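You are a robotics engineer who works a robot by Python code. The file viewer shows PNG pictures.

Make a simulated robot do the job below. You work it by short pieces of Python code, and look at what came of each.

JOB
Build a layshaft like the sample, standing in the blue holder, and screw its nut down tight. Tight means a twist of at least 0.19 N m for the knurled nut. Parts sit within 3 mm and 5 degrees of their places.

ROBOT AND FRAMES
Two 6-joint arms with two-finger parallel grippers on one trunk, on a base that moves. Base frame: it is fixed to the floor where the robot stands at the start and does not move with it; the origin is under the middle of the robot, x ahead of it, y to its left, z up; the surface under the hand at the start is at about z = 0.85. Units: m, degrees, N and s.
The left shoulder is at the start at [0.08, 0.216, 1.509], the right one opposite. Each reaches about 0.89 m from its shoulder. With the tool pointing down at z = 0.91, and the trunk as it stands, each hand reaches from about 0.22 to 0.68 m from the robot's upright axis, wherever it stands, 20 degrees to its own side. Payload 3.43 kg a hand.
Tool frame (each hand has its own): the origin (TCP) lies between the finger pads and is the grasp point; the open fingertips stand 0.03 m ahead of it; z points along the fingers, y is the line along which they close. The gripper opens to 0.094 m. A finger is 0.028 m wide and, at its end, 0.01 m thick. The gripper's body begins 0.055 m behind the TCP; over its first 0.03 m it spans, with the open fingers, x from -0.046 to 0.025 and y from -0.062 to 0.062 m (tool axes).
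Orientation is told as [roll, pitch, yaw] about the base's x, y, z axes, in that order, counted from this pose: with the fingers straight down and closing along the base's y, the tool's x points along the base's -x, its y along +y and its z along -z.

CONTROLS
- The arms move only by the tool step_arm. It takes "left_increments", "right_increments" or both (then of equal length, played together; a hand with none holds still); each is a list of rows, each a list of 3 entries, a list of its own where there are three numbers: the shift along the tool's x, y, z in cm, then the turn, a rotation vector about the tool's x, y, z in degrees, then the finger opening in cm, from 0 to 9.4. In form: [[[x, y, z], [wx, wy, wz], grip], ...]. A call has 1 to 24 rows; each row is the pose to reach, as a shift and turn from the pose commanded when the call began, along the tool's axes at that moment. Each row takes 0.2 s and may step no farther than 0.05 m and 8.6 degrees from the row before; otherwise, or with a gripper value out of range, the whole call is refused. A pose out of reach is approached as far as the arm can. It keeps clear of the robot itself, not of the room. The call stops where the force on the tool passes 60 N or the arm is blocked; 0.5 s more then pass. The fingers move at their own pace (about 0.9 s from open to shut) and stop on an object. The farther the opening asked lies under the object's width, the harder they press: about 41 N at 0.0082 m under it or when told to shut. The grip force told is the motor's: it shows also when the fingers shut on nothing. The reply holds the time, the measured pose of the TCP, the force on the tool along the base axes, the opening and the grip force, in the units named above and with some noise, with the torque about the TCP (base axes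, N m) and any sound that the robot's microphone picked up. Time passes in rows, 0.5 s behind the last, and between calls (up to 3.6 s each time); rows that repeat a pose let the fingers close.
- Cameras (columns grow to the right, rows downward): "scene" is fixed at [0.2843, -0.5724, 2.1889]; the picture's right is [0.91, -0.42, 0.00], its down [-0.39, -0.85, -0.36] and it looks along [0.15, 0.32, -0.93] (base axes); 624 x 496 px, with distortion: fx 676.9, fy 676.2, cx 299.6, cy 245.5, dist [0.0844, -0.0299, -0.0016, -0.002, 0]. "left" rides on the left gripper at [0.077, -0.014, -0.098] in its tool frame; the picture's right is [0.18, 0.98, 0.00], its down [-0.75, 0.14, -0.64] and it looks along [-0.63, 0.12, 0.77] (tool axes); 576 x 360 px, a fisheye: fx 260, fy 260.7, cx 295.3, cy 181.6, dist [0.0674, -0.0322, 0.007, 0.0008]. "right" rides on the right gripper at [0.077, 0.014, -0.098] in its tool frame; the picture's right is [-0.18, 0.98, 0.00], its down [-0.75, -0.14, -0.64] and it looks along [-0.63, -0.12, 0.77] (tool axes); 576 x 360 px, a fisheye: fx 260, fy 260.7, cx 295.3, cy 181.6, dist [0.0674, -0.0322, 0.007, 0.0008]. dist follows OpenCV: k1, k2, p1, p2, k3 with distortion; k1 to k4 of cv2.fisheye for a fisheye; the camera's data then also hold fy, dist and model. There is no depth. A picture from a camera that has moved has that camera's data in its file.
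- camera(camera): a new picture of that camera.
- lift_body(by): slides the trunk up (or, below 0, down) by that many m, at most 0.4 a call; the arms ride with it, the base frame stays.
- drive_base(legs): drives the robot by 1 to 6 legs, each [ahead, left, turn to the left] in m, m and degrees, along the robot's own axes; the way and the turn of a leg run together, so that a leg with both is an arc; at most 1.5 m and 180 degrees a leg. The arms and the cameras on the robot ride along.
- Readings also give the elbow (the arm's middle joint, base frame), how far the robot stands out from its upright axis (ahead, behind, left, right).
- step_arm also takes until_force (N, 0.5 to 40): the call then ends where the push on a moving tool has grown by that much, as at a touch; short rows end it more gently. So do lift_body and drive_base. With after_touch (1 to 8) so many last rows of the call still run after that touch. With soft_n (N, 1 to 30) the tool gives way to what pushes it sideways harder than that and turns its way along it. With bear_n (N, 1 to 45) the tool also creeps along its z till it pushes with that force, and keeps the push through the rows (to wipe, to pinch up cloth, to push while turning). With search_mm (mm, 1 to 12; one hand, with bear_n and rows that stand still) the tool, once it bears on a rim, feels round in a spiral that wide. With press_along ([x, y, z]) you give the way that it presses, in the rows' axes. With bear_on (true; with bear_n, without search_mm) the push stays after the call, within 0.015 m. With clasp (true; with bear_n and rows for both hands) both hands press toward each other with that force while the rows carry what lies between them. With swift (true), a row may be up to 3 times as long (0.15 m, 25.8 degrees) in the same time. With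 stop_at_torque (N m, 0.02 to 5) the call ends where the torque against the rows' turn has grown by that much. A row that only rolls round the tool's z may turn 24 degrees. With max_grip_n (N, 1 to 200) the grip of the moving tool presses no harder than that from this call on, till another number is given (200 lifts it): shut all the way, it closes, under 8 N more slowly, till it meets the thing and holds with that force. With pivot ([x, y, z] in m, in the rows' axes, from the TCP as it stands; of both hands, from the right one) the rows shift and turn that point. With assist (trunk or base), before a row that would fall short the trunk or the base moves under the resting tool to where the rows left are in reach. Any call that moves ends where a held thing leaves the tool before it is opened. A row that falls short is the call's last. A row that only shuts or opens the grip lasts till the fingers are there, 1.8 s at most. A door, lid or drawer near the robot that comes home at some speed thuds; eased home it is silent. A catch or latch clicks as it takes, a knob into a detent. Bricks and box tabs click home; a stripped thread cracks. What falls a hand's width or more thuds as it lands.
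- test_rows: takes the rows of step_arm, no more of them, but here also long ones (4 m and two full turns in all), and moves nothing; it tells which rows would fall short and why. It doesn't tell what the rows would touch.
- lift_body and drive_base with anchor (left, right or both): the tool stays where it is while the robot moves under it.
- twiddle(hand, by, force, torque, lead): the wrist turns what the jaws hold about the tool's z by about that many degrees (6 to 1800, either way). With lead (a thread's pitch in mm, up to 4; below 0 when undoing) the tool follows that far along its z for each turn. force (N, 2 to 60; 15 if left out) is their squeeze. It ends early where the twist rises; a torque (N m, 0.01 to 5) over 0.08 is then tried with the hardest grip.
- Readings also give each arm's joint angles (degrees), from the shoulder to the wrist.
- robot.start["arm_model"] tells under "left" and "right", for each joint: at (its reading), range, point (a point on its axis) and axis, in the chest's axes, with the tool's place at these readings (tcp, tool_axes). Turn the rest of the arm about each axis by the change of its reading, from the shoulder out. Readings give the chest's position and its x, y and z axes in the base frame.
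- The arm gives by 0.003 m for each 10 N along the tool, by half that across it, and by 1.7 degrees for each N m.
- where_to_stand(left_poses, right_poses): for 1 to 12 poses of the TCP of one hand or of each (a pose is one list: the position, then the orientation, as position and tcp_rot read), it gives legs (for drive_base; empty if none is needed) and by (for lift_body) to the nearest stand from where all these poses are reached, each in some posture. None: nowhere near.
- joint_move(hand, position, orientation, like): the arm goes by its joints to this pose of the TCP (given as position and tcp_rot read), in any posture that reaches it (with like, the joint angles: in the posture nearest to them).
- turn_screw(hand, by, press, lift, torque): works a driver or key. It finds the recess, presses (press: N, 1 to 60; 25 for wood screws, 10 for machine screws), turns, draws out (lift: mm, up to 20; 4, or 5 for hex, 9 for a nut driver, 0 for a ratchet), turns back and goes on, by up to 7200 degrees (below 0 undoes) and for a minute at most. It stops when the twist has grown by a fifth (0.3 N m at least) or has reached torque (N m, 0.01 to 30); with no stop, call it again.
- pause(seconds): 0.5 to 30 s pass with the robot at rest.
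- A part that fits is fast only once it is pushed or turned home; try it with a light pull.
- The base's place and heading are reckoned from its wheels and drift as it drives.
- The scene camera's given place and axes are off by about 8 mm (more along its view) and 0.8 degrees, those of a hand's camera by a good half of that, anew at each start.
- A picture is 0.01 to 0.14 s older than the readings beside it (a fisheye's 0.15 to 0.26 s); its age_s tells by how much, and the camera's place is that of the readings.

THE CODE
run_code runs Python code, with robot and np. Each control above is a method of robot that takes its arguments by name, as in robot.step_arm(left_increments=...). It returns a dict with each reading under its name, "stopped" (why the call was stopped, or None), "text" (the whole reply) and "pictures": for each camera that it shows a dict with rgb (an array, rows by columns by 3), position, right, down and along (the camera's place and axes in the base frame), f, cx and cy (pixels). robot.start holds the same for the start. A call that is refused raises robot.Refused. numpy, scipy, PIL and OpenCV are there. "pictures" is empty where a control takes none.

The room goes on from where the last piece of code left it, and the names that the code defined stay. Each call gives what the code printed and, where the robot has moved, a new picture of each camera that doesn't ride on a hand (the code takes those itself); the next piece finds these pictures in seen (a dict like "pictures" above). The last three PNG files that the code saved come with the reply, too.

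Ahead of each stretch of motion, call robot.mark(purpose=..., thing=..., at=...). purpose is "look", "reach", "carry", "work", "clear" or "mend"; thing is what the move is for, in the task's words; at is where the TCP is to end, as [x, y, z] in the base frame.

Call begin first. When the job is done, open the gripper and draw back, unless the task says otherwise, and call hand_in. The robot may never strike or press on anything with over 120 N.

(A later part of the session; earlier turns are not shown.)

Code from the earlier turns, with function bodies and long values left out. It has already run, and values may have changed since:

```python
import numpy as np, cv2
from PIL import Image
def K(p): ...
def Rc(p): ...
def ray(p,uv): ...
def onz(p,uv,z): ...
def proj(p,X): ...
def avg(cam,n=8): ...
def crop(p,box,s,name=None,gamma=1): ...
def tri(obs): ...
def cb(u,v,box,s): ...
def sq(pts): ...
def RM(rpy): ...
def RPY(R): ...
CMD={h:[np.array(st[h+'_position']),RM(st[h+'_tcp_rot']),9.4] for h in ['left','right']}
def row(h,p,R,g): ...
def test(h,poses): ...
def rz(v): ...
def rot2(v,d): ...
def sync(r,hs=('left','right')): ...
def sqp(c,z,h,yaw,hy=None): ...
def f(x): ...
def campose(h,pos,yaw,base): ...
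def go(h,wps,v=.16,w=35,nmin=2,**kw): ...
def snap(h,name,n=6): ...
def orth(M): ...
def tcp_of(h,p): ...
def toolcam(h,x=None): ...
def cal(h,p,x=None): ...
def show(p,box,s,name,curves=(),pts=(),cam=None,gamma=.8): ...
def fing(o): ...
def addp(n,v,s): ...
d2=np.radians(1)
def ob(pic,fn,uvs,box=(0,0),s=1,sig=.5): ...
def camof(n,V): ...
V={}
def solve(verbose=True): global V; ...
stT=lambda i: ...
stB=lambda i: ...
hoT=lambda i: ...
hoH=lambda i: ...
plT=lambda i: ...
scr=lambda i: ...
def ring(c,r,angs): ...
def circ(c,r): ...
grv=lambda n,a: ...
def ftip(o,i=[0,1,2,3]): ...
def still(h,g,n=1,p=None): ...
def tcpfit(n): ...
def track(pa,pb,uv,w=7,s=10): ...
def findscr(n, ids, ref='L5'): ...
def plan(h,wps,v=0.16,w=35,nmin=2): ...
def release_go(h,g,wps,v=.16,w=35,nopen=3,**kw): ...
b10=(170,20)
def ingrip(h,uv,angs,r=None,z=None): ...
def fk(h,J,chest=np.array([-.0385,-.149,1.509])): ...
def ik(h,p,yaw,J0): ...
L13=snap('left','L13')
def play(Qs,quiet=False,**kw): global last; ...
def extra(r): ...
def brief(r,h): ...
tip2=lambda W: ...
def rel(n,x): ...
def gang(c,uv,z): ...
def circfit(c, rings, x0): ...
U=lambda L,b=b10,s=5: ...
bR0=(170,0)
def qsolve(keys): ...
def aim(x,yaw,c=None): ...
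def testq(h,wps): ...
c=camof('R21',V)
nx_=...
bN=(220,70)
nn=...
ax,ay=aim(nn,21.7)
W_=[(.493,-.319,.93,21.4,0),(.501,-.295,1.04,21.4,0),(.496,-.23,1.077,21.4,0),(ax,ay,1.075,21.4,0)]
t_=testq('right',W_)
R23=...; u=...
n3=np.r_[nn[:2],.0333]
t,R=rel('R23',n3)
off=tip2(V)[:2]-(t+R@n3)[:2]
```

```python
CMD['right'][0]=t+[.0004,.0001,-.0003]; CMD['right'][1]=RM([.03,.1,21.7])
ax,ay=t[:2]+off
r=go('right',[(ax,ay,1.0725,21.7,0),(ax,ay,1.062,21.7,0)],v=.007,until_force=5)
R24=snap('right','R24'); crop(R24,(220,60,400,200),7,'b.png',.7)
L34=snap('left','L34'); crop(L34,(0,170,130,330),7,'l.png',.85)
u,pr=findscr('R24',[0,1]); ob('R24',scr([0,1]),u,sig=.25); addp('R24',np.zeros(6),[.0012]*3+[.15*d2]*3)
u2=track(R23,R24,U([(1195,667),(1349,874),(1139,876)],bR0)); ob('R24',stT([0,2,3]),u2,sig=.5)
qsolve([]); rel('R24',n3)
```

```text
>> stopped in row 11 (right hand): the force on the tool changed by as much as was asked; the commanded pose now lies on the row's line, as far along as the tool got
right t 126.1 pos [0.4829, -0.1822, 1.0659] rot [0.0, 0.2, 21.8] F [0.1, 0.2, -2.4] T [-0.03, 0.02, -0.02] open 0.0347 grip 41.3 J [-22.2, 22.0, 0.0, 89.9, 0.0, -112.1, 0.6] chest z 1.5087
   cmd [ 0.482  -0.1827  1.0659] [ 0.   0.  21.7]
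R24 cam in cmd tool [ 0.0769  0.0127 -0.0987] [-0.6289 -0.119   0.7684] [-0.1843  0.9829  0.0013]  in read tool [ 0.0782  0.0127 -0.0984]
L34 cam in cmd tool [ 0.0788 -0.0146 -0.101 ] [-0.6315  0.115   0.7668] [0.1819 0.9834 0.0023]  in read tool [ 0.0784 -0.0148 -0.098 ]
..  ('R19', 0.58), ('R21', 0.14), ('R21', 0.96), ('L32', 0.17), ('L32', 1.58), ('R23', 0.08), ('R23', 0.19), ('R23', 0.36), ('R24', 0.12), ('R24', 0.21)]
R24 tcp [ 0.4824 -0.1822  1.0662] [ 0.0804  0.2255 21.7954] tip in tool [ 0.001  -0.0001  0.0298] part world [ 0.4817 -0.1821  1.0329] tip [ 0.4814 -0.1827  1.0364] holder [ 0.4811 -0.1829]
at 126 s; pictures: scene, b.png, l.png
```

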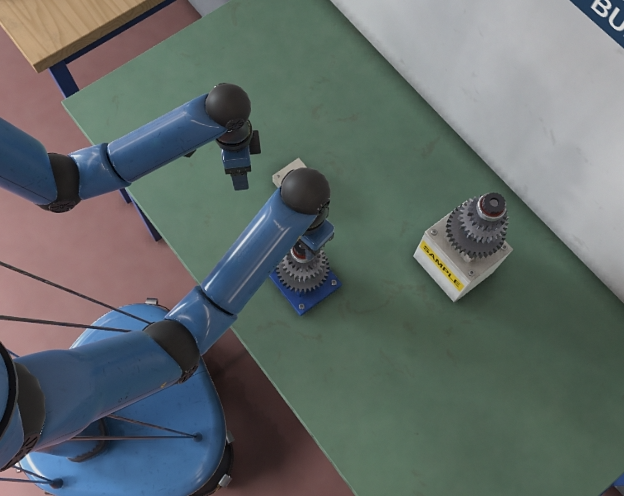

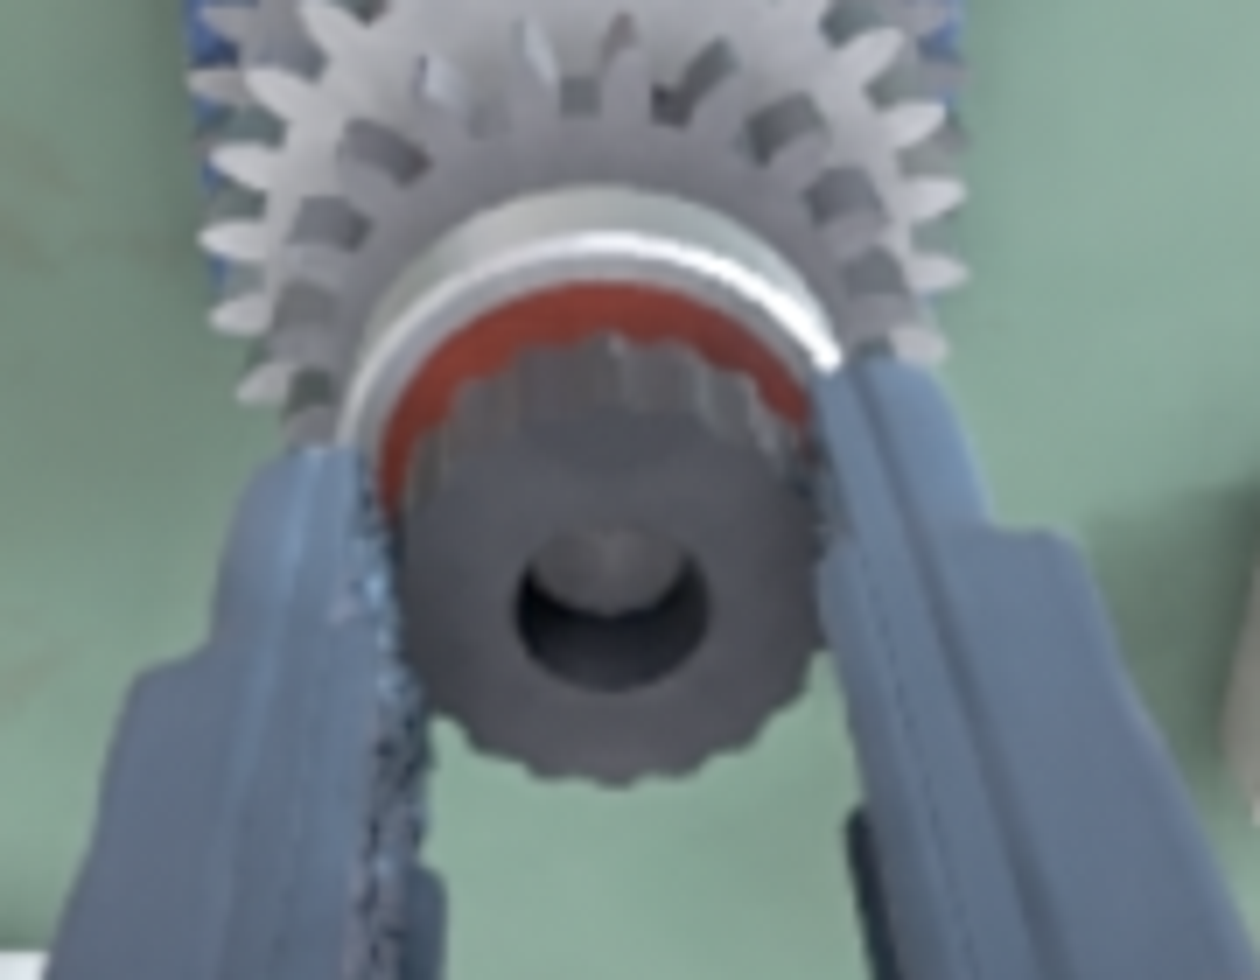

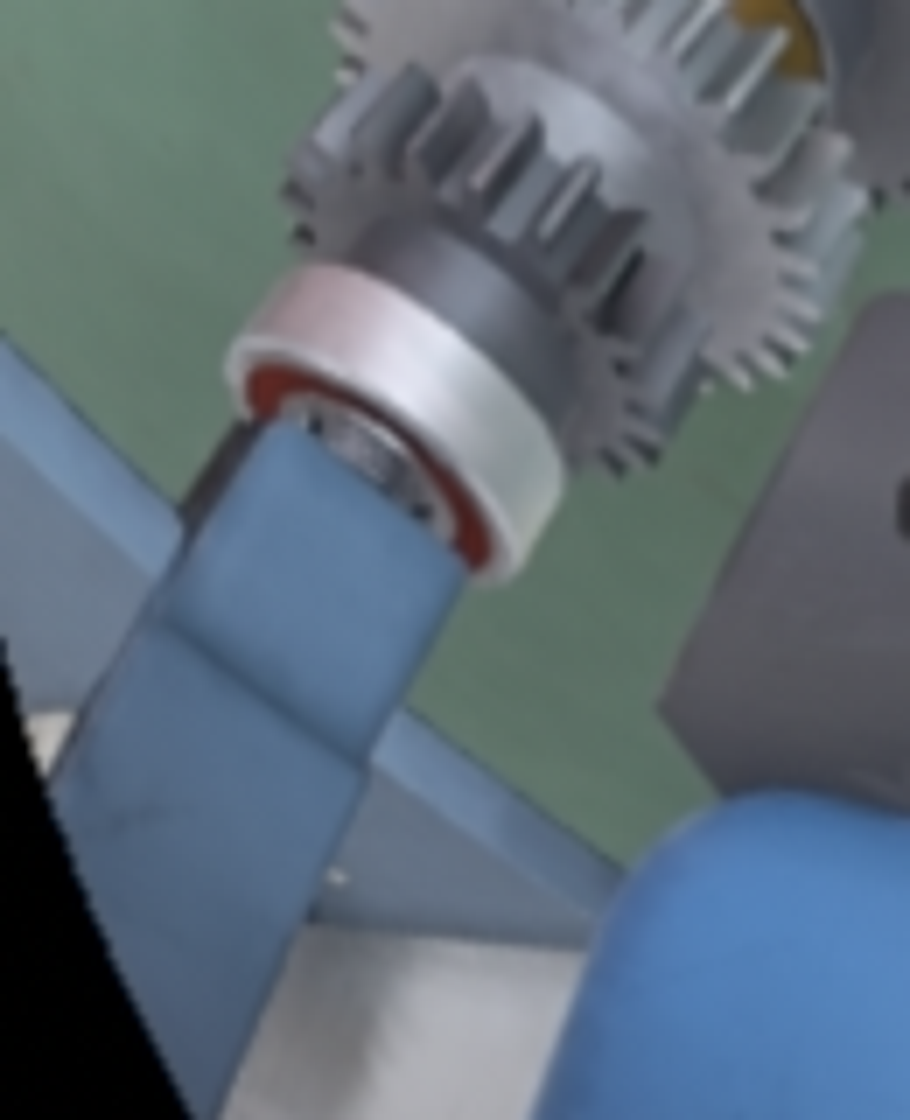

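```python
robot.mark(purpose='work',thing='knurled nut',at=[ax,ay,1.059])
rows=[[[0,0,0],[0,0,a],0] for a in [4,12,26,42,58,74,90,106,122,138,152,160]]
print(robot.test_rows(right_increments=rows)['text'])
r=robot.step_arm(right_increments=rows,bear_n=4,stop_at_torque=.15,pivot=[.0006,0,0]); last=r; extra(r)
CMD['right'][0]=np.array(r['right_position']); CMD['right'][1]=RM(r['right_tcp_rot']); brief(r,'right')
R25=snap('right','R25'); crop(R25,(170,0,450,270),5,'b.png',.7)
L35=snap('left','L35'); crop(L35,(0,170,130,330),7,'l.png',.85)
```

```text
every row is in reach
right t 129.0 pos [0.4836, -0.1827, 1.0651] rot [-0.1, 0.0, -138.8] F [-0.4, 1.4, 3.3] T [0.06, 0.0, 0.04] open 0.0347 grip 40.8 J [-22.2, 21.8, 0.0, 90.2, 0.0, -111.9, 161.0] chest z 1.509
   cmd [ 0.4836 -0.1827  1.0651] [  -0.1    0.  -138.8]
R25 cam in cmd tool [ 0.0762  0.0123 -0.0983] [-0.6311 -0.1146  0.7672] [-0.1808  0.9835 -0.0019]  in read tool [ 0.0762  0.0123 -0.0983]
L35 cam in cmd tool [ 0.0789 -0.0143 -0.1009] [-0.6318  0.1148  0.7666] [0.1819 0.9834 0.0026]  in read tool [ 0.0785 -0.0147 -0.0979]
at 129 s; pictures: scene, b.png, l.png
```

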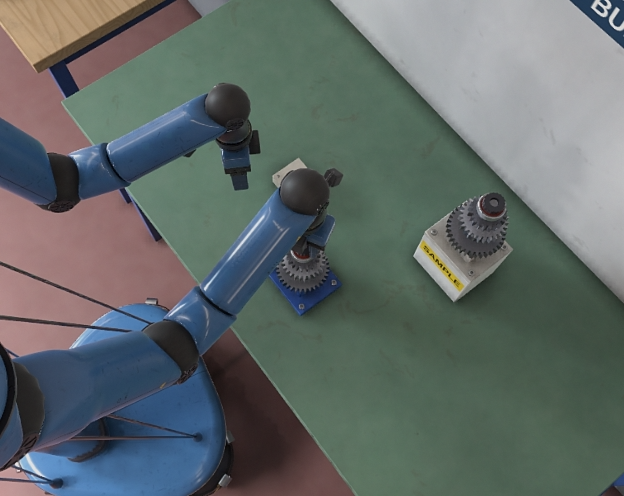

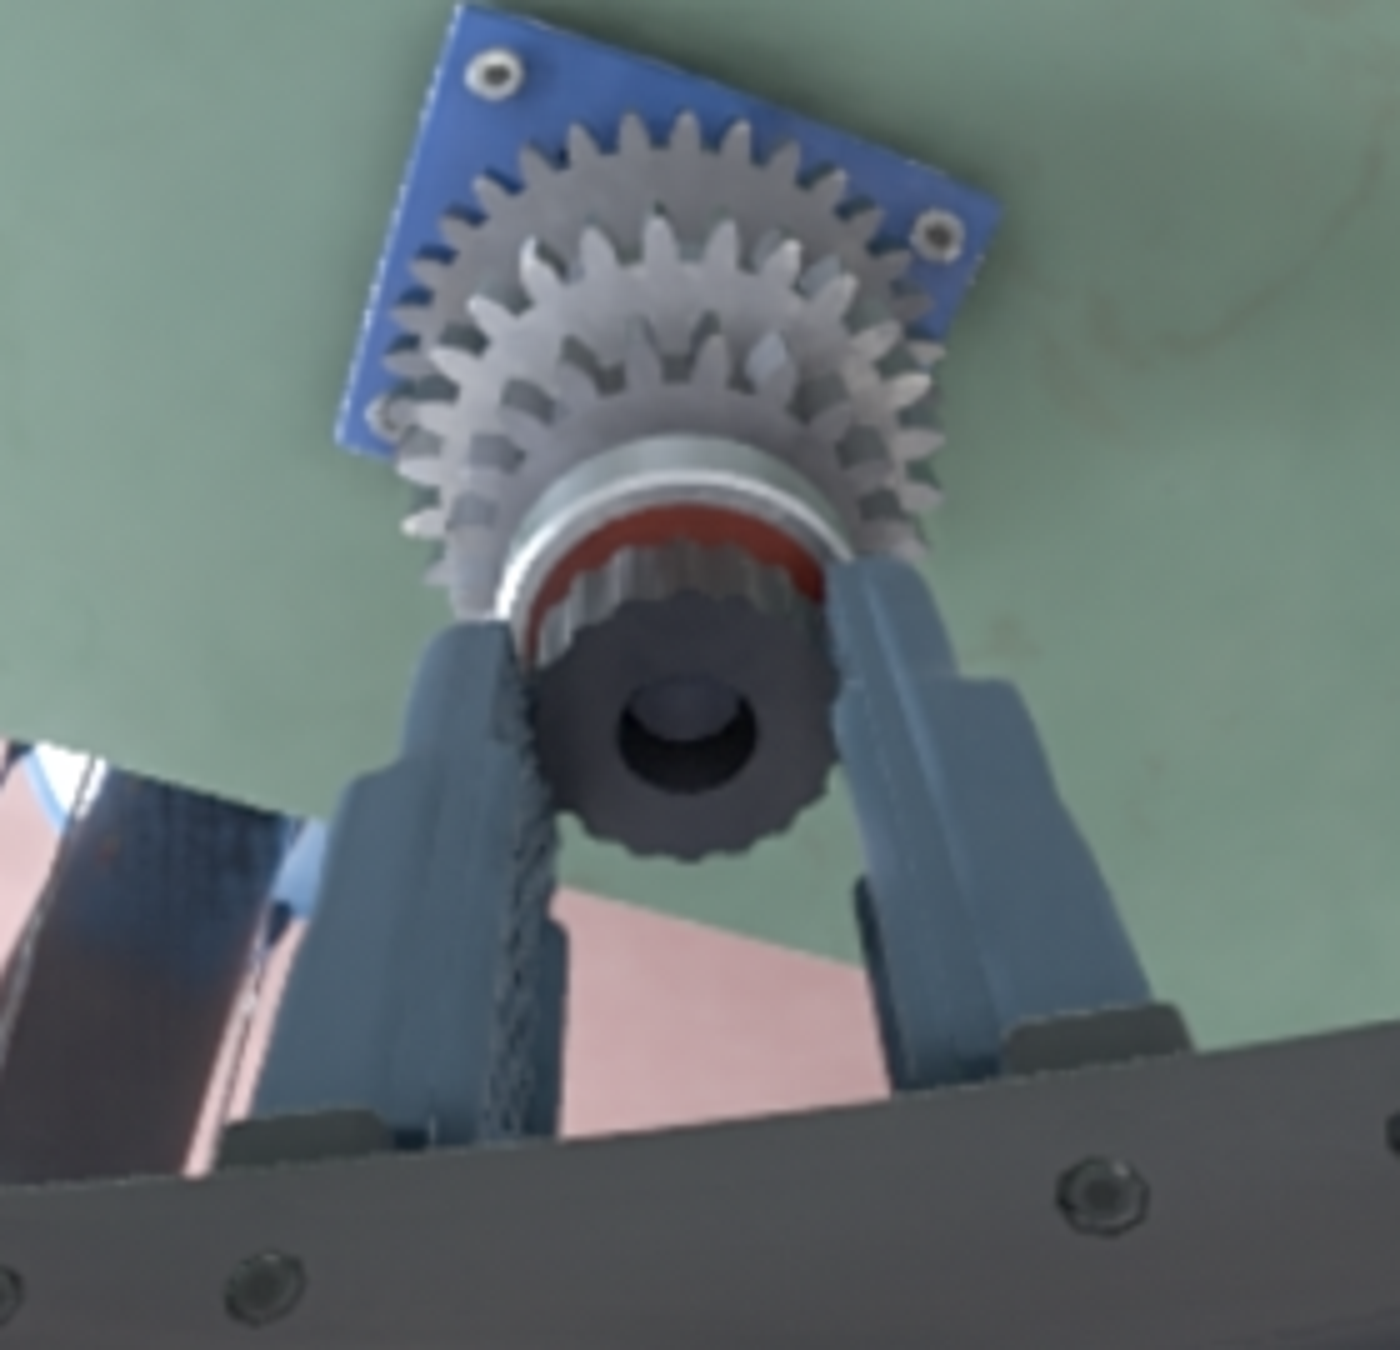

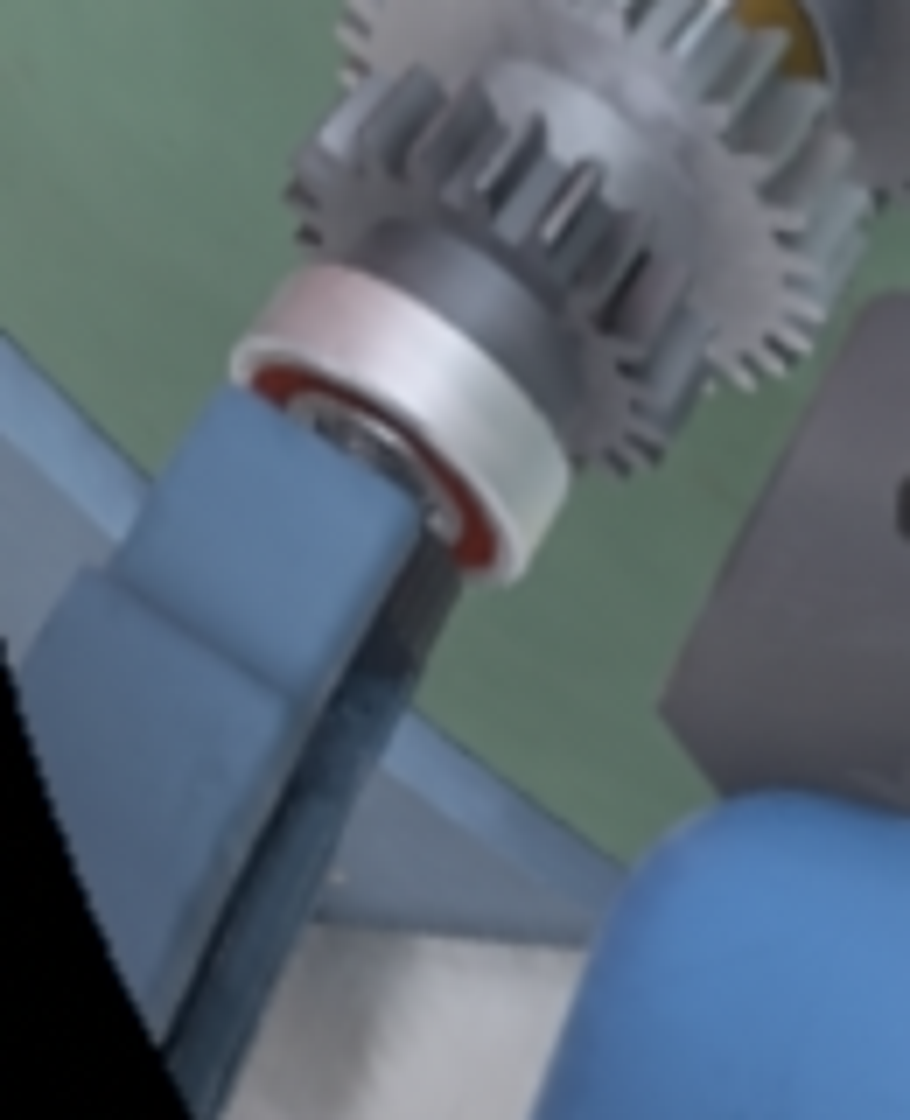

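```python
ob('R25',scr([2,3]),[(496,75),(938,236)],bR0,5,.25); addp('R25',np.zeros(6),[.0012]*3+[.15*d2]*3)
r=robot.twiddle(hand='right',by=720,force=15,lead=2); last=r; extra(r)
CMD['right']=[np.array(r['right_position']),RM(r['right_tcp_rot']),r['right_opening']*100]; brief(r,'right')
R26=snap('right','R26'); crop(R26,(170,0,450,270),5,'b.png',.7)
L36=snap('left','L36'); crop(L36,(0,170,130,330),7,'l.png',.85)
```

```text
>> fingers rolled: 720.0
>> strokes: 6
right t 168.4 pos [0.4836, -0.1834, 1.0662] rot [0.8, 0.5, 40.4] F [0.6, 0.2, 0.4] T [-0.01, 0.0, 0.0] open 0.053 grip 0.0 J [-22.0, 22.3, 0.0, 89.5, 0.6, -112.5, -18.0] chest z 1.509
   cmd [ 0.4836 -0.1834  1.0662] [ 0.8  0.5 40.4]
R26 cam in cmd tool [ 0.0763  0.015  -0.0976] [-0.6306 -0.1181  0.7671] [-0.1835  0.9831  0.0005]  in read tool [ 0.0763  0.015  -0.0976]
L36 cam in cmd tool [ 0.0782 -0.0127 -0.1036] [-0.631   0.1149  0.7672] [0.1822 0.9833 0.0026]  in read tool [ 0.0778 -0.0121 -0.0971]
at 168 s; pictures: scene, b.png, l.png
```

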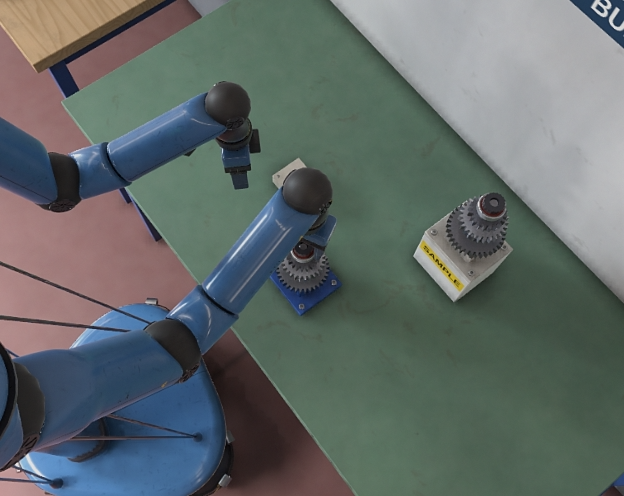

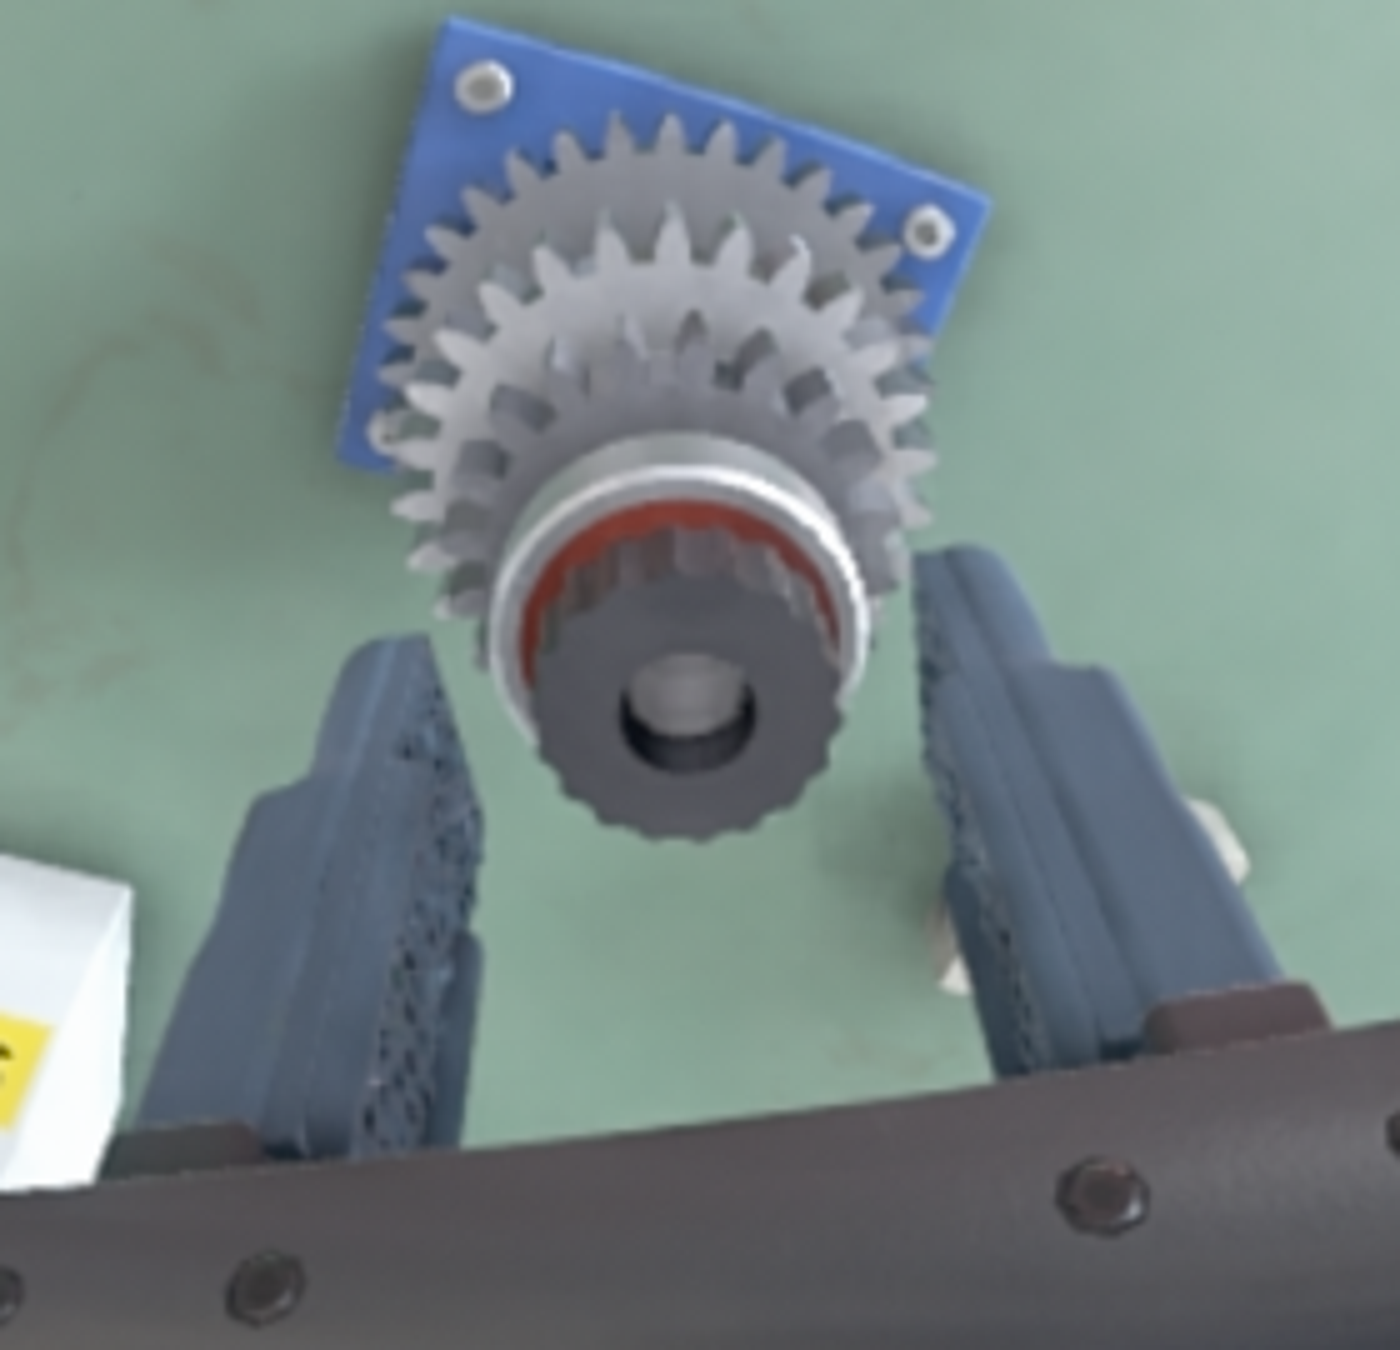

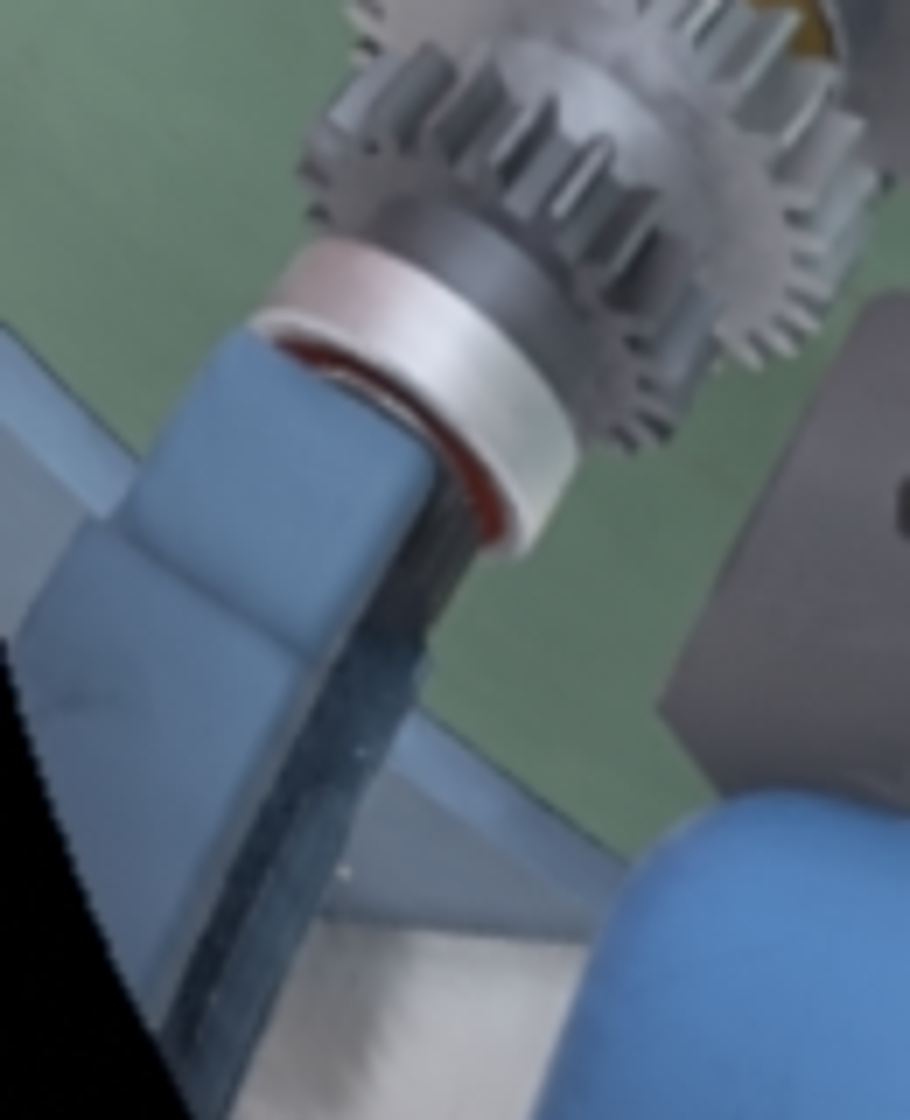

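```python
ob('R26',scr([0,1]),[(484,88),(929,233)],bR0,5,.25); addp('R26',np.zeros(6),[.0012]*3+[.15*d2]*3)
qsolve(['right','tip2'])
def nutz(n,hole,tipfar,b=bR0,s=5):
    c=camof(n,V); T=tip2(V)
    x=circfit(c,[(U(hole,b,s),lambda x:x[2],lambda x:.0079),(U(tipfar,b,s),lambda x:T[2],lambda x:.0072)],[T[0],T[1],1.045]); 
    print(n,'nut top above tip',x[2]-T[2],'tcp',tcpfit(n)[0],RPY(tcpfit(n)[1])); return x
def depth(n,holefar,tipfar,b=bR0,s=5):
    c=camof(n,V); T=tip2(V); P=onz(c,U([tipfar],b,s),T[2]); o=c['position']; D=np.linalg.norm((P-o)[:2])+.0007
    d=ray(c,U([holefar],b,s))[0]; print(n,'nut top above tip',o[2]+d[2]*D/np.linalg.norm(d[:2])-T[2],'tip far r',np.linalg.norm((P-T)[:2]),tcpfit(n)[0],RPY(tcpfit(n)[1]))
depth('R24',(612,692),(610,614),(220,60),7); depth('R25',(686,795),(686,741)); depth('R26',(688,773),(687,738))
q=circfit(camof('R26',V),[(U([(680,499),(519,645),(840,645),(570,540),(790,540)],bR0),lambda x:1.0255,lambda x:.0199)],[.48,-.18])
```

```text
right [ 0.0006 -0.0057 -0.0044  0.0055  0.0019 -0.0011] +- [0.0005 0.0003 0.0008 0.0016 0.002  0.0011]
tip2 [ 0.4816 -0.1826  1.035 ] +- [0.0005 0.0002 0.01  ]
..  ('R21', 0.99), ('L32', 0.17), ('L32', 1.59), ('R23', 0.08), ('R23', 0.19), ('R23', 0.36), ('R24', 0.12), ('R24', 0.21), ('R25', 0.27), ('R26', 0.07)]
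R24 nut top above tip 0.010724059769815941 tip far r 0.0064782386377682894 [ 0.4824 -0.1822  1.0661] [ 0.0796  0.2265 21.7848]
R25 nut top above tip 0.010281296336971169 tip far r 0.006841498551374246 [ 0.4813 -0.1834  1.066 ] [   0.0857   -0.0387 -138.3753]
R26 nut top above tip 0.006571396481197533 tip far r 0.0067313301625086495 [ 0.4831 -0.1825  1.0663] [ 0.8764  0.5935 40.4024]
[ 0.4824 -0.1829] [ 0.1287  0.0037  0.1361  0.0107 -0.1889]
at 168 s; pictures: none, as the robot has not moved
```

```python
CMD['right'][0]=np.array([.4832,-.1828,1.0663]); CMD['right'][1]=RM([.8,.55,40.4])
robot.mark(purpose='work',thing='knurled nut',at=[.4818,-.1828,1.059])
r=go('right',[(.4818,-.1828,1.0612,40.4,4.4)],v=.02)
if not r['bad']:
    r=robot.twiddle(hand='right',by=1080,force=15,lead=2,torque=.32); last=r; extra(r)
    CMD['right']=[np.array(r['right_position']),RM(r['right_tcp_rot']),r['right_opening']*100]; brief(r,'right')
R27=snap('right','R27'); crop(R27,(170,0,450,270),5,'b.png',.7)
L37=snap('left','L37'); crop(L37,(0,170,130,330),7,'l.png',.85)
```

```text
right t 170.3 pos [0.4808, -0.1834, 1.0606] rot [0.0, 0.2, 40.4] F [0.0, -0.4, 0.4] T [0.03, 0.0, 0.04] open 0.0443 grip 0.1 J [-22.3, 21.5, 0.0, 89.6, -0.1, -111.2, -18.0] chest z 1.509
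   cmd [ 0.4818 -0.1828  1.0612] [ 0.   0.  40.4]
>> fingers rolled: 552.0
>> strokes: 7
>> stopped: the twist at the wrist rose to the torque asked for
right t 209.2 pos [0.483, -0.181, 1.0627] rot [-0.1, -0.3, 20.4] F [0.0, -0.2, 0.1] T [0.0, 0.03, 0.01] open 0.0532 grip 0.0 J [-22.3, 21.6, 0.0, 89.7, -0.1, -111.0, 2.0] chest z 1.509
   cmd [ 0.483  -0.181   1.0627] [-0.1 -0.3 20.4]
R27 cam in cmd tool [ 0.0772  0.013  -0.0984] [-0.6299 -0.1185  0.7676] [-0.1835  0.983   0.001 ]  in read tool [ 0.0772  0.013  -0.0984]
L37 cam in cmd tool [ 0.0784 -0.0139 -0.1111] [-0.6303  0.1148  0.7678] [0.1825 0.9832 0.0028]  in read tool [ 0.0779 -0.016  -0.0981]
at 209 s; pictures: scene, b.png, l.png
```

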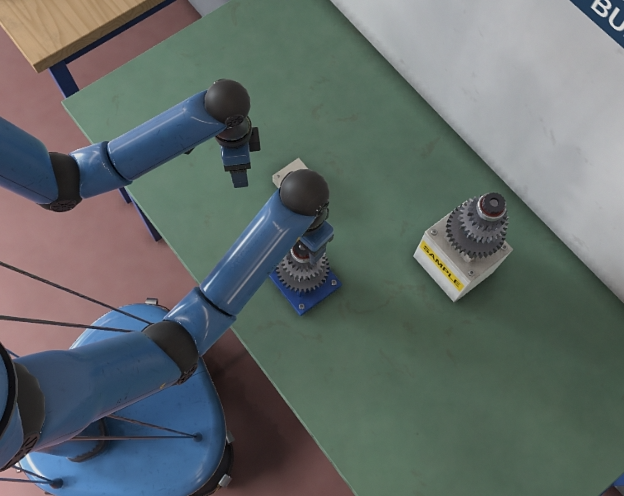

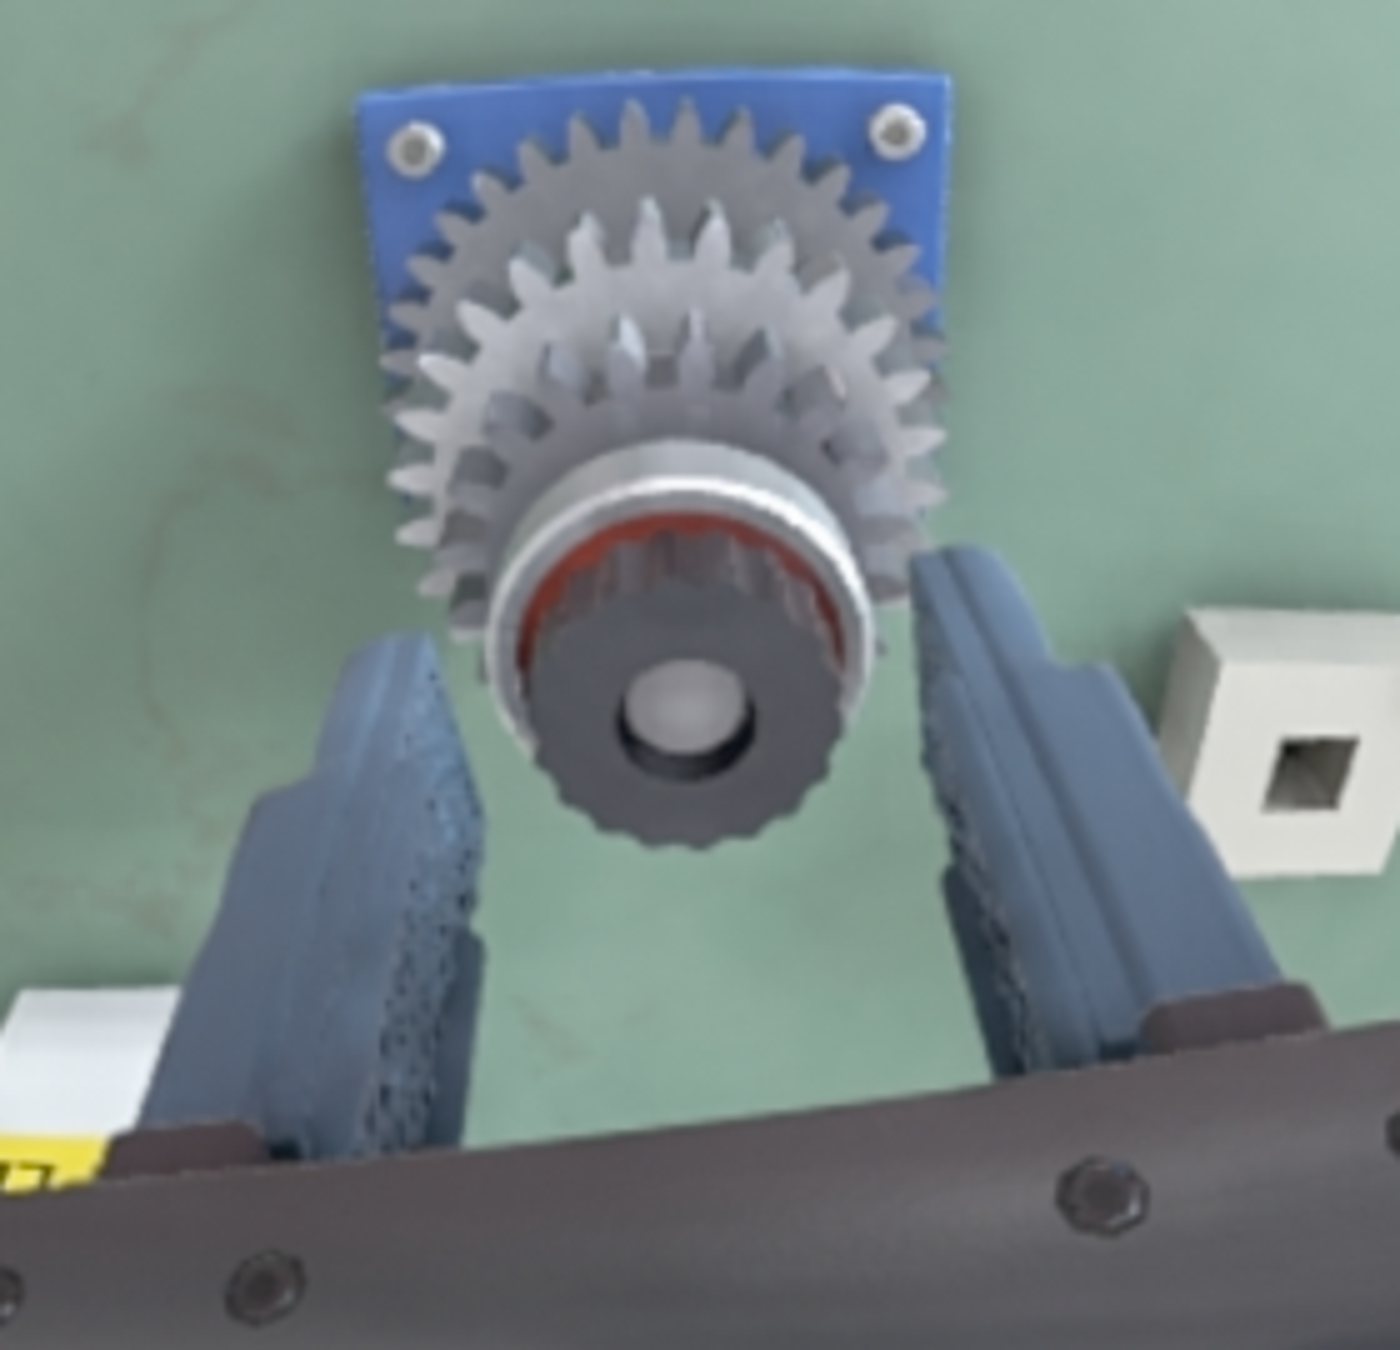

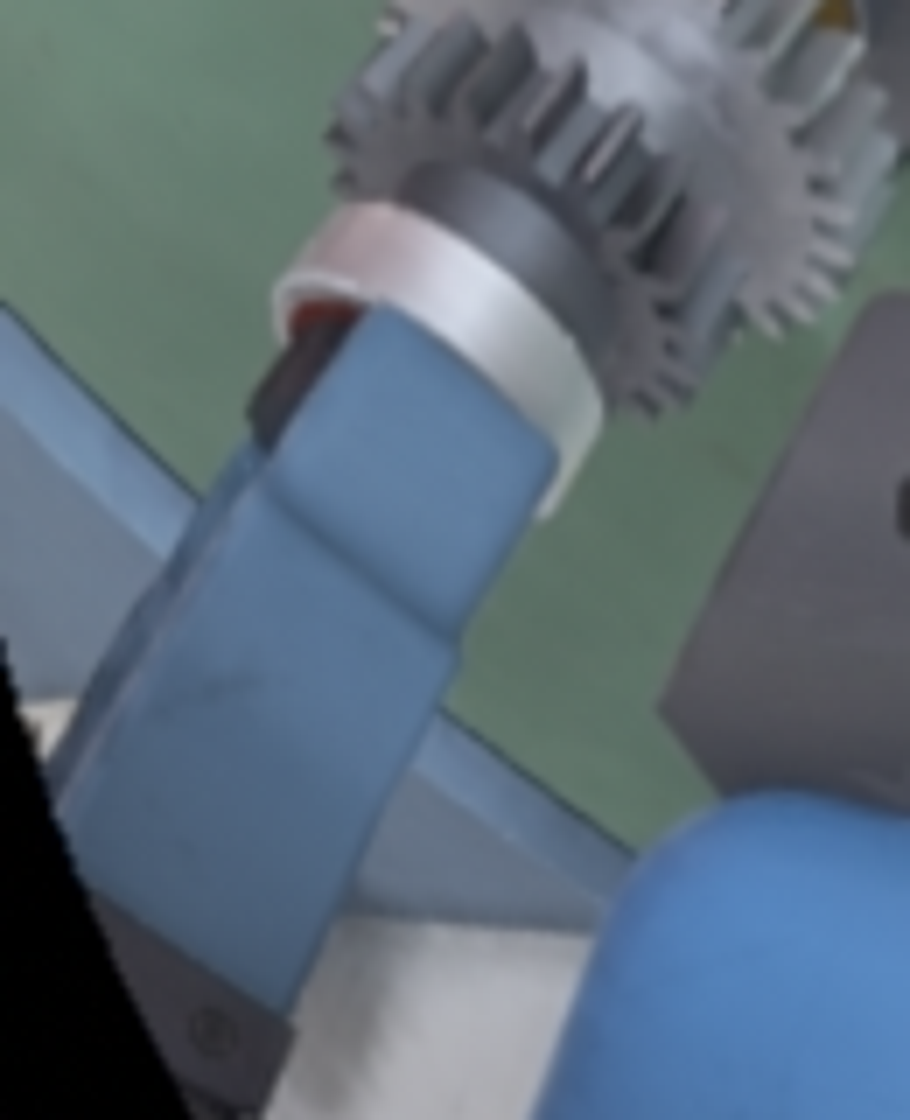

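```python
ob('R27',scr([0,1]),[(415,150),(897,132)],bR0,5,.25); ob('R27',stT([0,2]),[(1222,657),(1381,873)],bR0,5,.5); addp('R27',np.zeros(6),[.0012]*3+[.15*d2]*3)
qsolve([])
depth('R27',(686,781),(686,755))
c=camof('R27',V)
q=circfit(c,[(U([(680,511),(516,660),(846,660),(565,555),(797,555)],bR0),lambda x:1.0255,lambda x:.0199)],[.48,-.18])
show(R27,(250,70,365,180),12,'b.png',[circ([*q[:2],z],r_) for z,r_ in [(1.0255,.0199),(1.0255,.018),(1.0395,.018),(1.0395,.0079),(1.0364,.0068)]],cam=c,gamma=.7)
```

```text
.. , ('L32', 1.59), ('R23', 0.09), ('R23', 0.2), ('R23', 0.35), ('R24', 0.13), ('R24', 0.22), ('R25', 0.27), ('R26', 0.07), ('R27', 0.15), ('R27', 0.41)]
R27 nut top above tip 0.00438519970603557 tip far r 0.007606982646522352 [ 0.4831 -0.1823  1.0629] [-0.0366 -0.1946 20.355 ]
[ 0.4829 -0.1828] [ 0.0817  0.2073  0.3325  0.0247 -0.1583]
at 209 s; pictures: b.png
```

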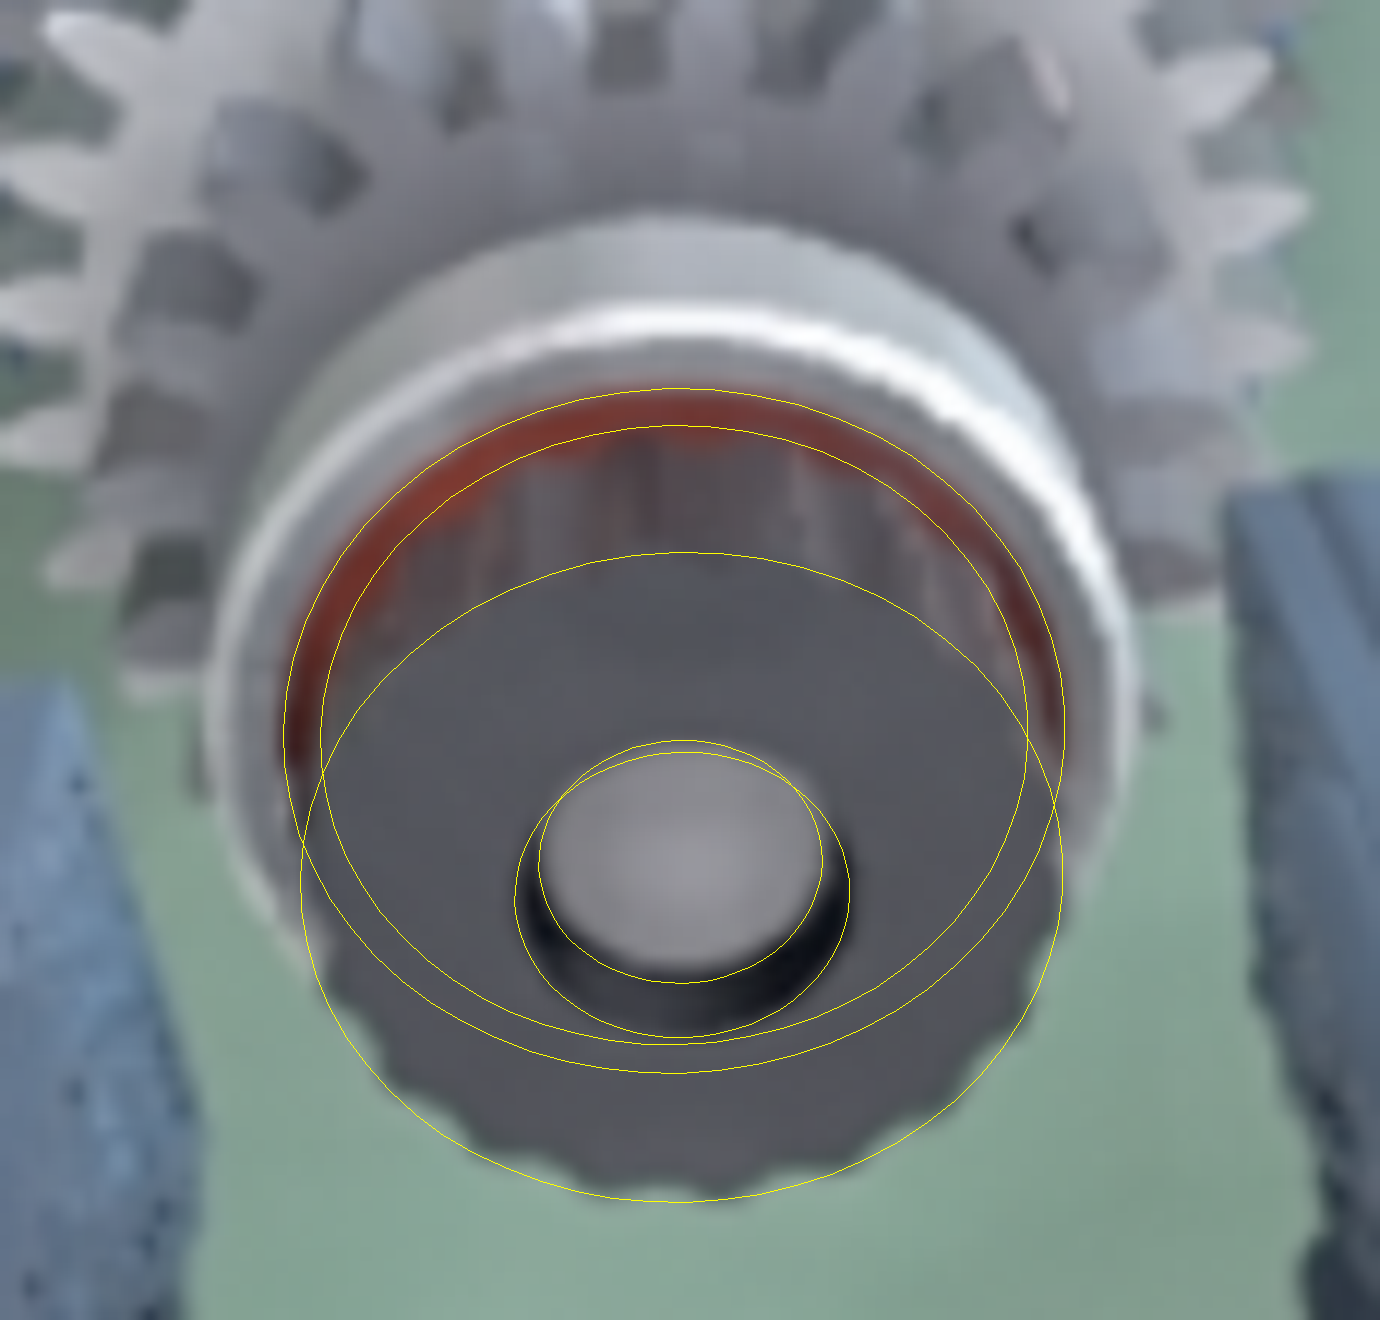

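```python
CMD['right'][0]=np.array([.483,-.182,1.0628])
robot.mark(purpose='clear',thing='knurled nut',at=[.455,-.395,1.03])
r=go('right',[(.483,-.182,1.076,20.4,6.0),(.486,-.20,1.079,20.4,6.0),(.49,-.255,1.075,20.4,6.0),(.455,-.395,1.03,20.4,6.0)],v=.11)
R28=snap('right','R28'); L38=snap('left','L38'); S2=avg('scene',8)
def view(p,c,tgt,half=.11,n=700):
    o=c['position']; a=np.array(tgt)-o; a/=np.linalg.norm(a); rt=np.cross(a,[0,0,1]); rt/=np.linalg.norm(rt); dn=np.cross(a,rt)
    g=np.linspace(-half,half,n); X=np.array(tgt)+g[None,:,None]*rt+g[:,None,None]*dn
    uv=proj(c,X.reshape(-1,3)).reshape(n,n,2).astype(np.float32)
    return np.clip(255*(np.clip(cv2.remap(np.float32(p['rgb']),uv[...,0],uv[...,1],cv2.INTER_CUBIC),0,255)/255)**.8,0,255).astype(np.uint8)
Xs,_=tri([(camof('S0',V),cb(890,225,(405,180),10)),(camof('L13',V),(36,351))]); print(Xs)
Image.fromarray(np.hstack([view(L38,camof('L38',V),[.4815,-.183,.965]),view(R28,camof('R28',V),[.4815,-.183,.965]),view(L13,camof('L13',V),Xs-[0,0,.07])])).save('a.png')
crop(S2,(250,170,530,330),5,'b.png',.85)
```

```text
right t 213.0 pos [0.4556, -0.3948, 1.0307] rot [-0.1, -0.3, 20.5] F [-0.9, -0.3, 0.6] T [-0.05, -0.01, 0.0] open 0.0598 grip 0.2 J [4.4, 10.7, 0.0, 99.6, 0.0, -110.0, -24.7] chest z 1.509
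   cmd [ 0.455 -0.395  1.03 ] [ 0.   0.  20.4]
R28 cam in cmd tool [ 0.0765  0.0144 -0.0985] [-0.6338 -0.1194  0.7642] [-0.1834  0.983   0.0016]  in read tool [ 0.0766  0.0143 -0.0982]
L38 cam in cmd tool [ 0.0785 -0.0139 -0.1111] [-0.6304  0.1148  0.7678] [0.1825 0.9832 0.0028]  in read tool [ 0.078  -0.0159 -0.098 ]
[ 0.7805 -0.2908  1.1719]
at 213 s; pictures: scene, b.png
```

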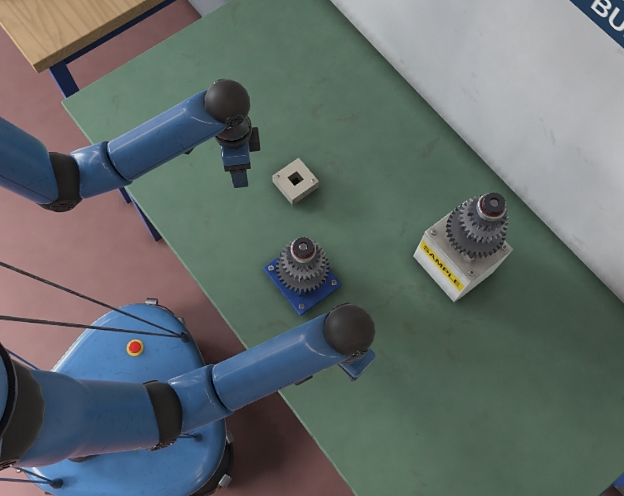

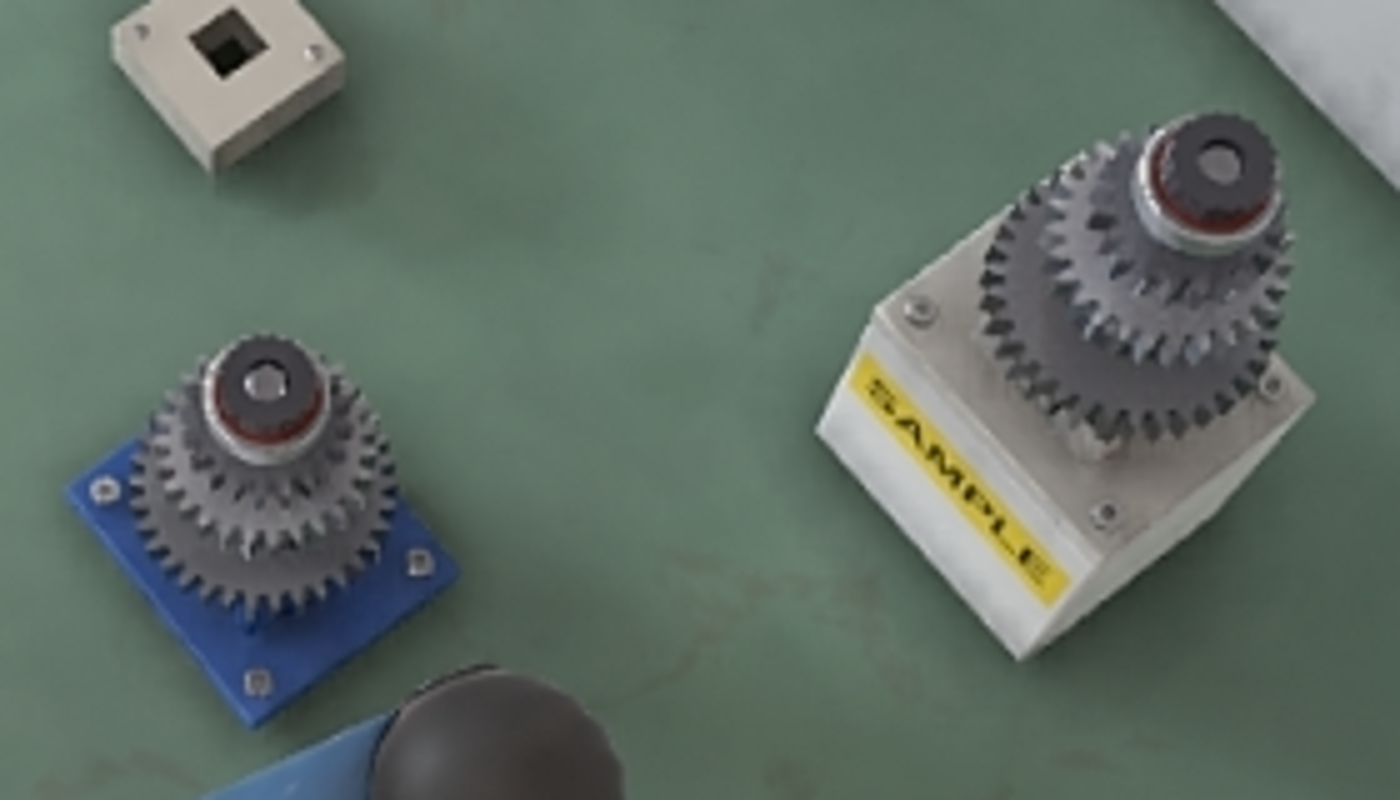

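```python
Image.fromarray(np.hstack([view(L38,camof('L38',V),[.4815,-.183,.965],n=520),view(R28,camof('R28',V),[.4815,-.183,.965],n=520),view(L13,camof('L13',V),Xs-[0,0,.07],n=520)])).save('c.png')
```

```text
at 213 s; pictures: c.png
```

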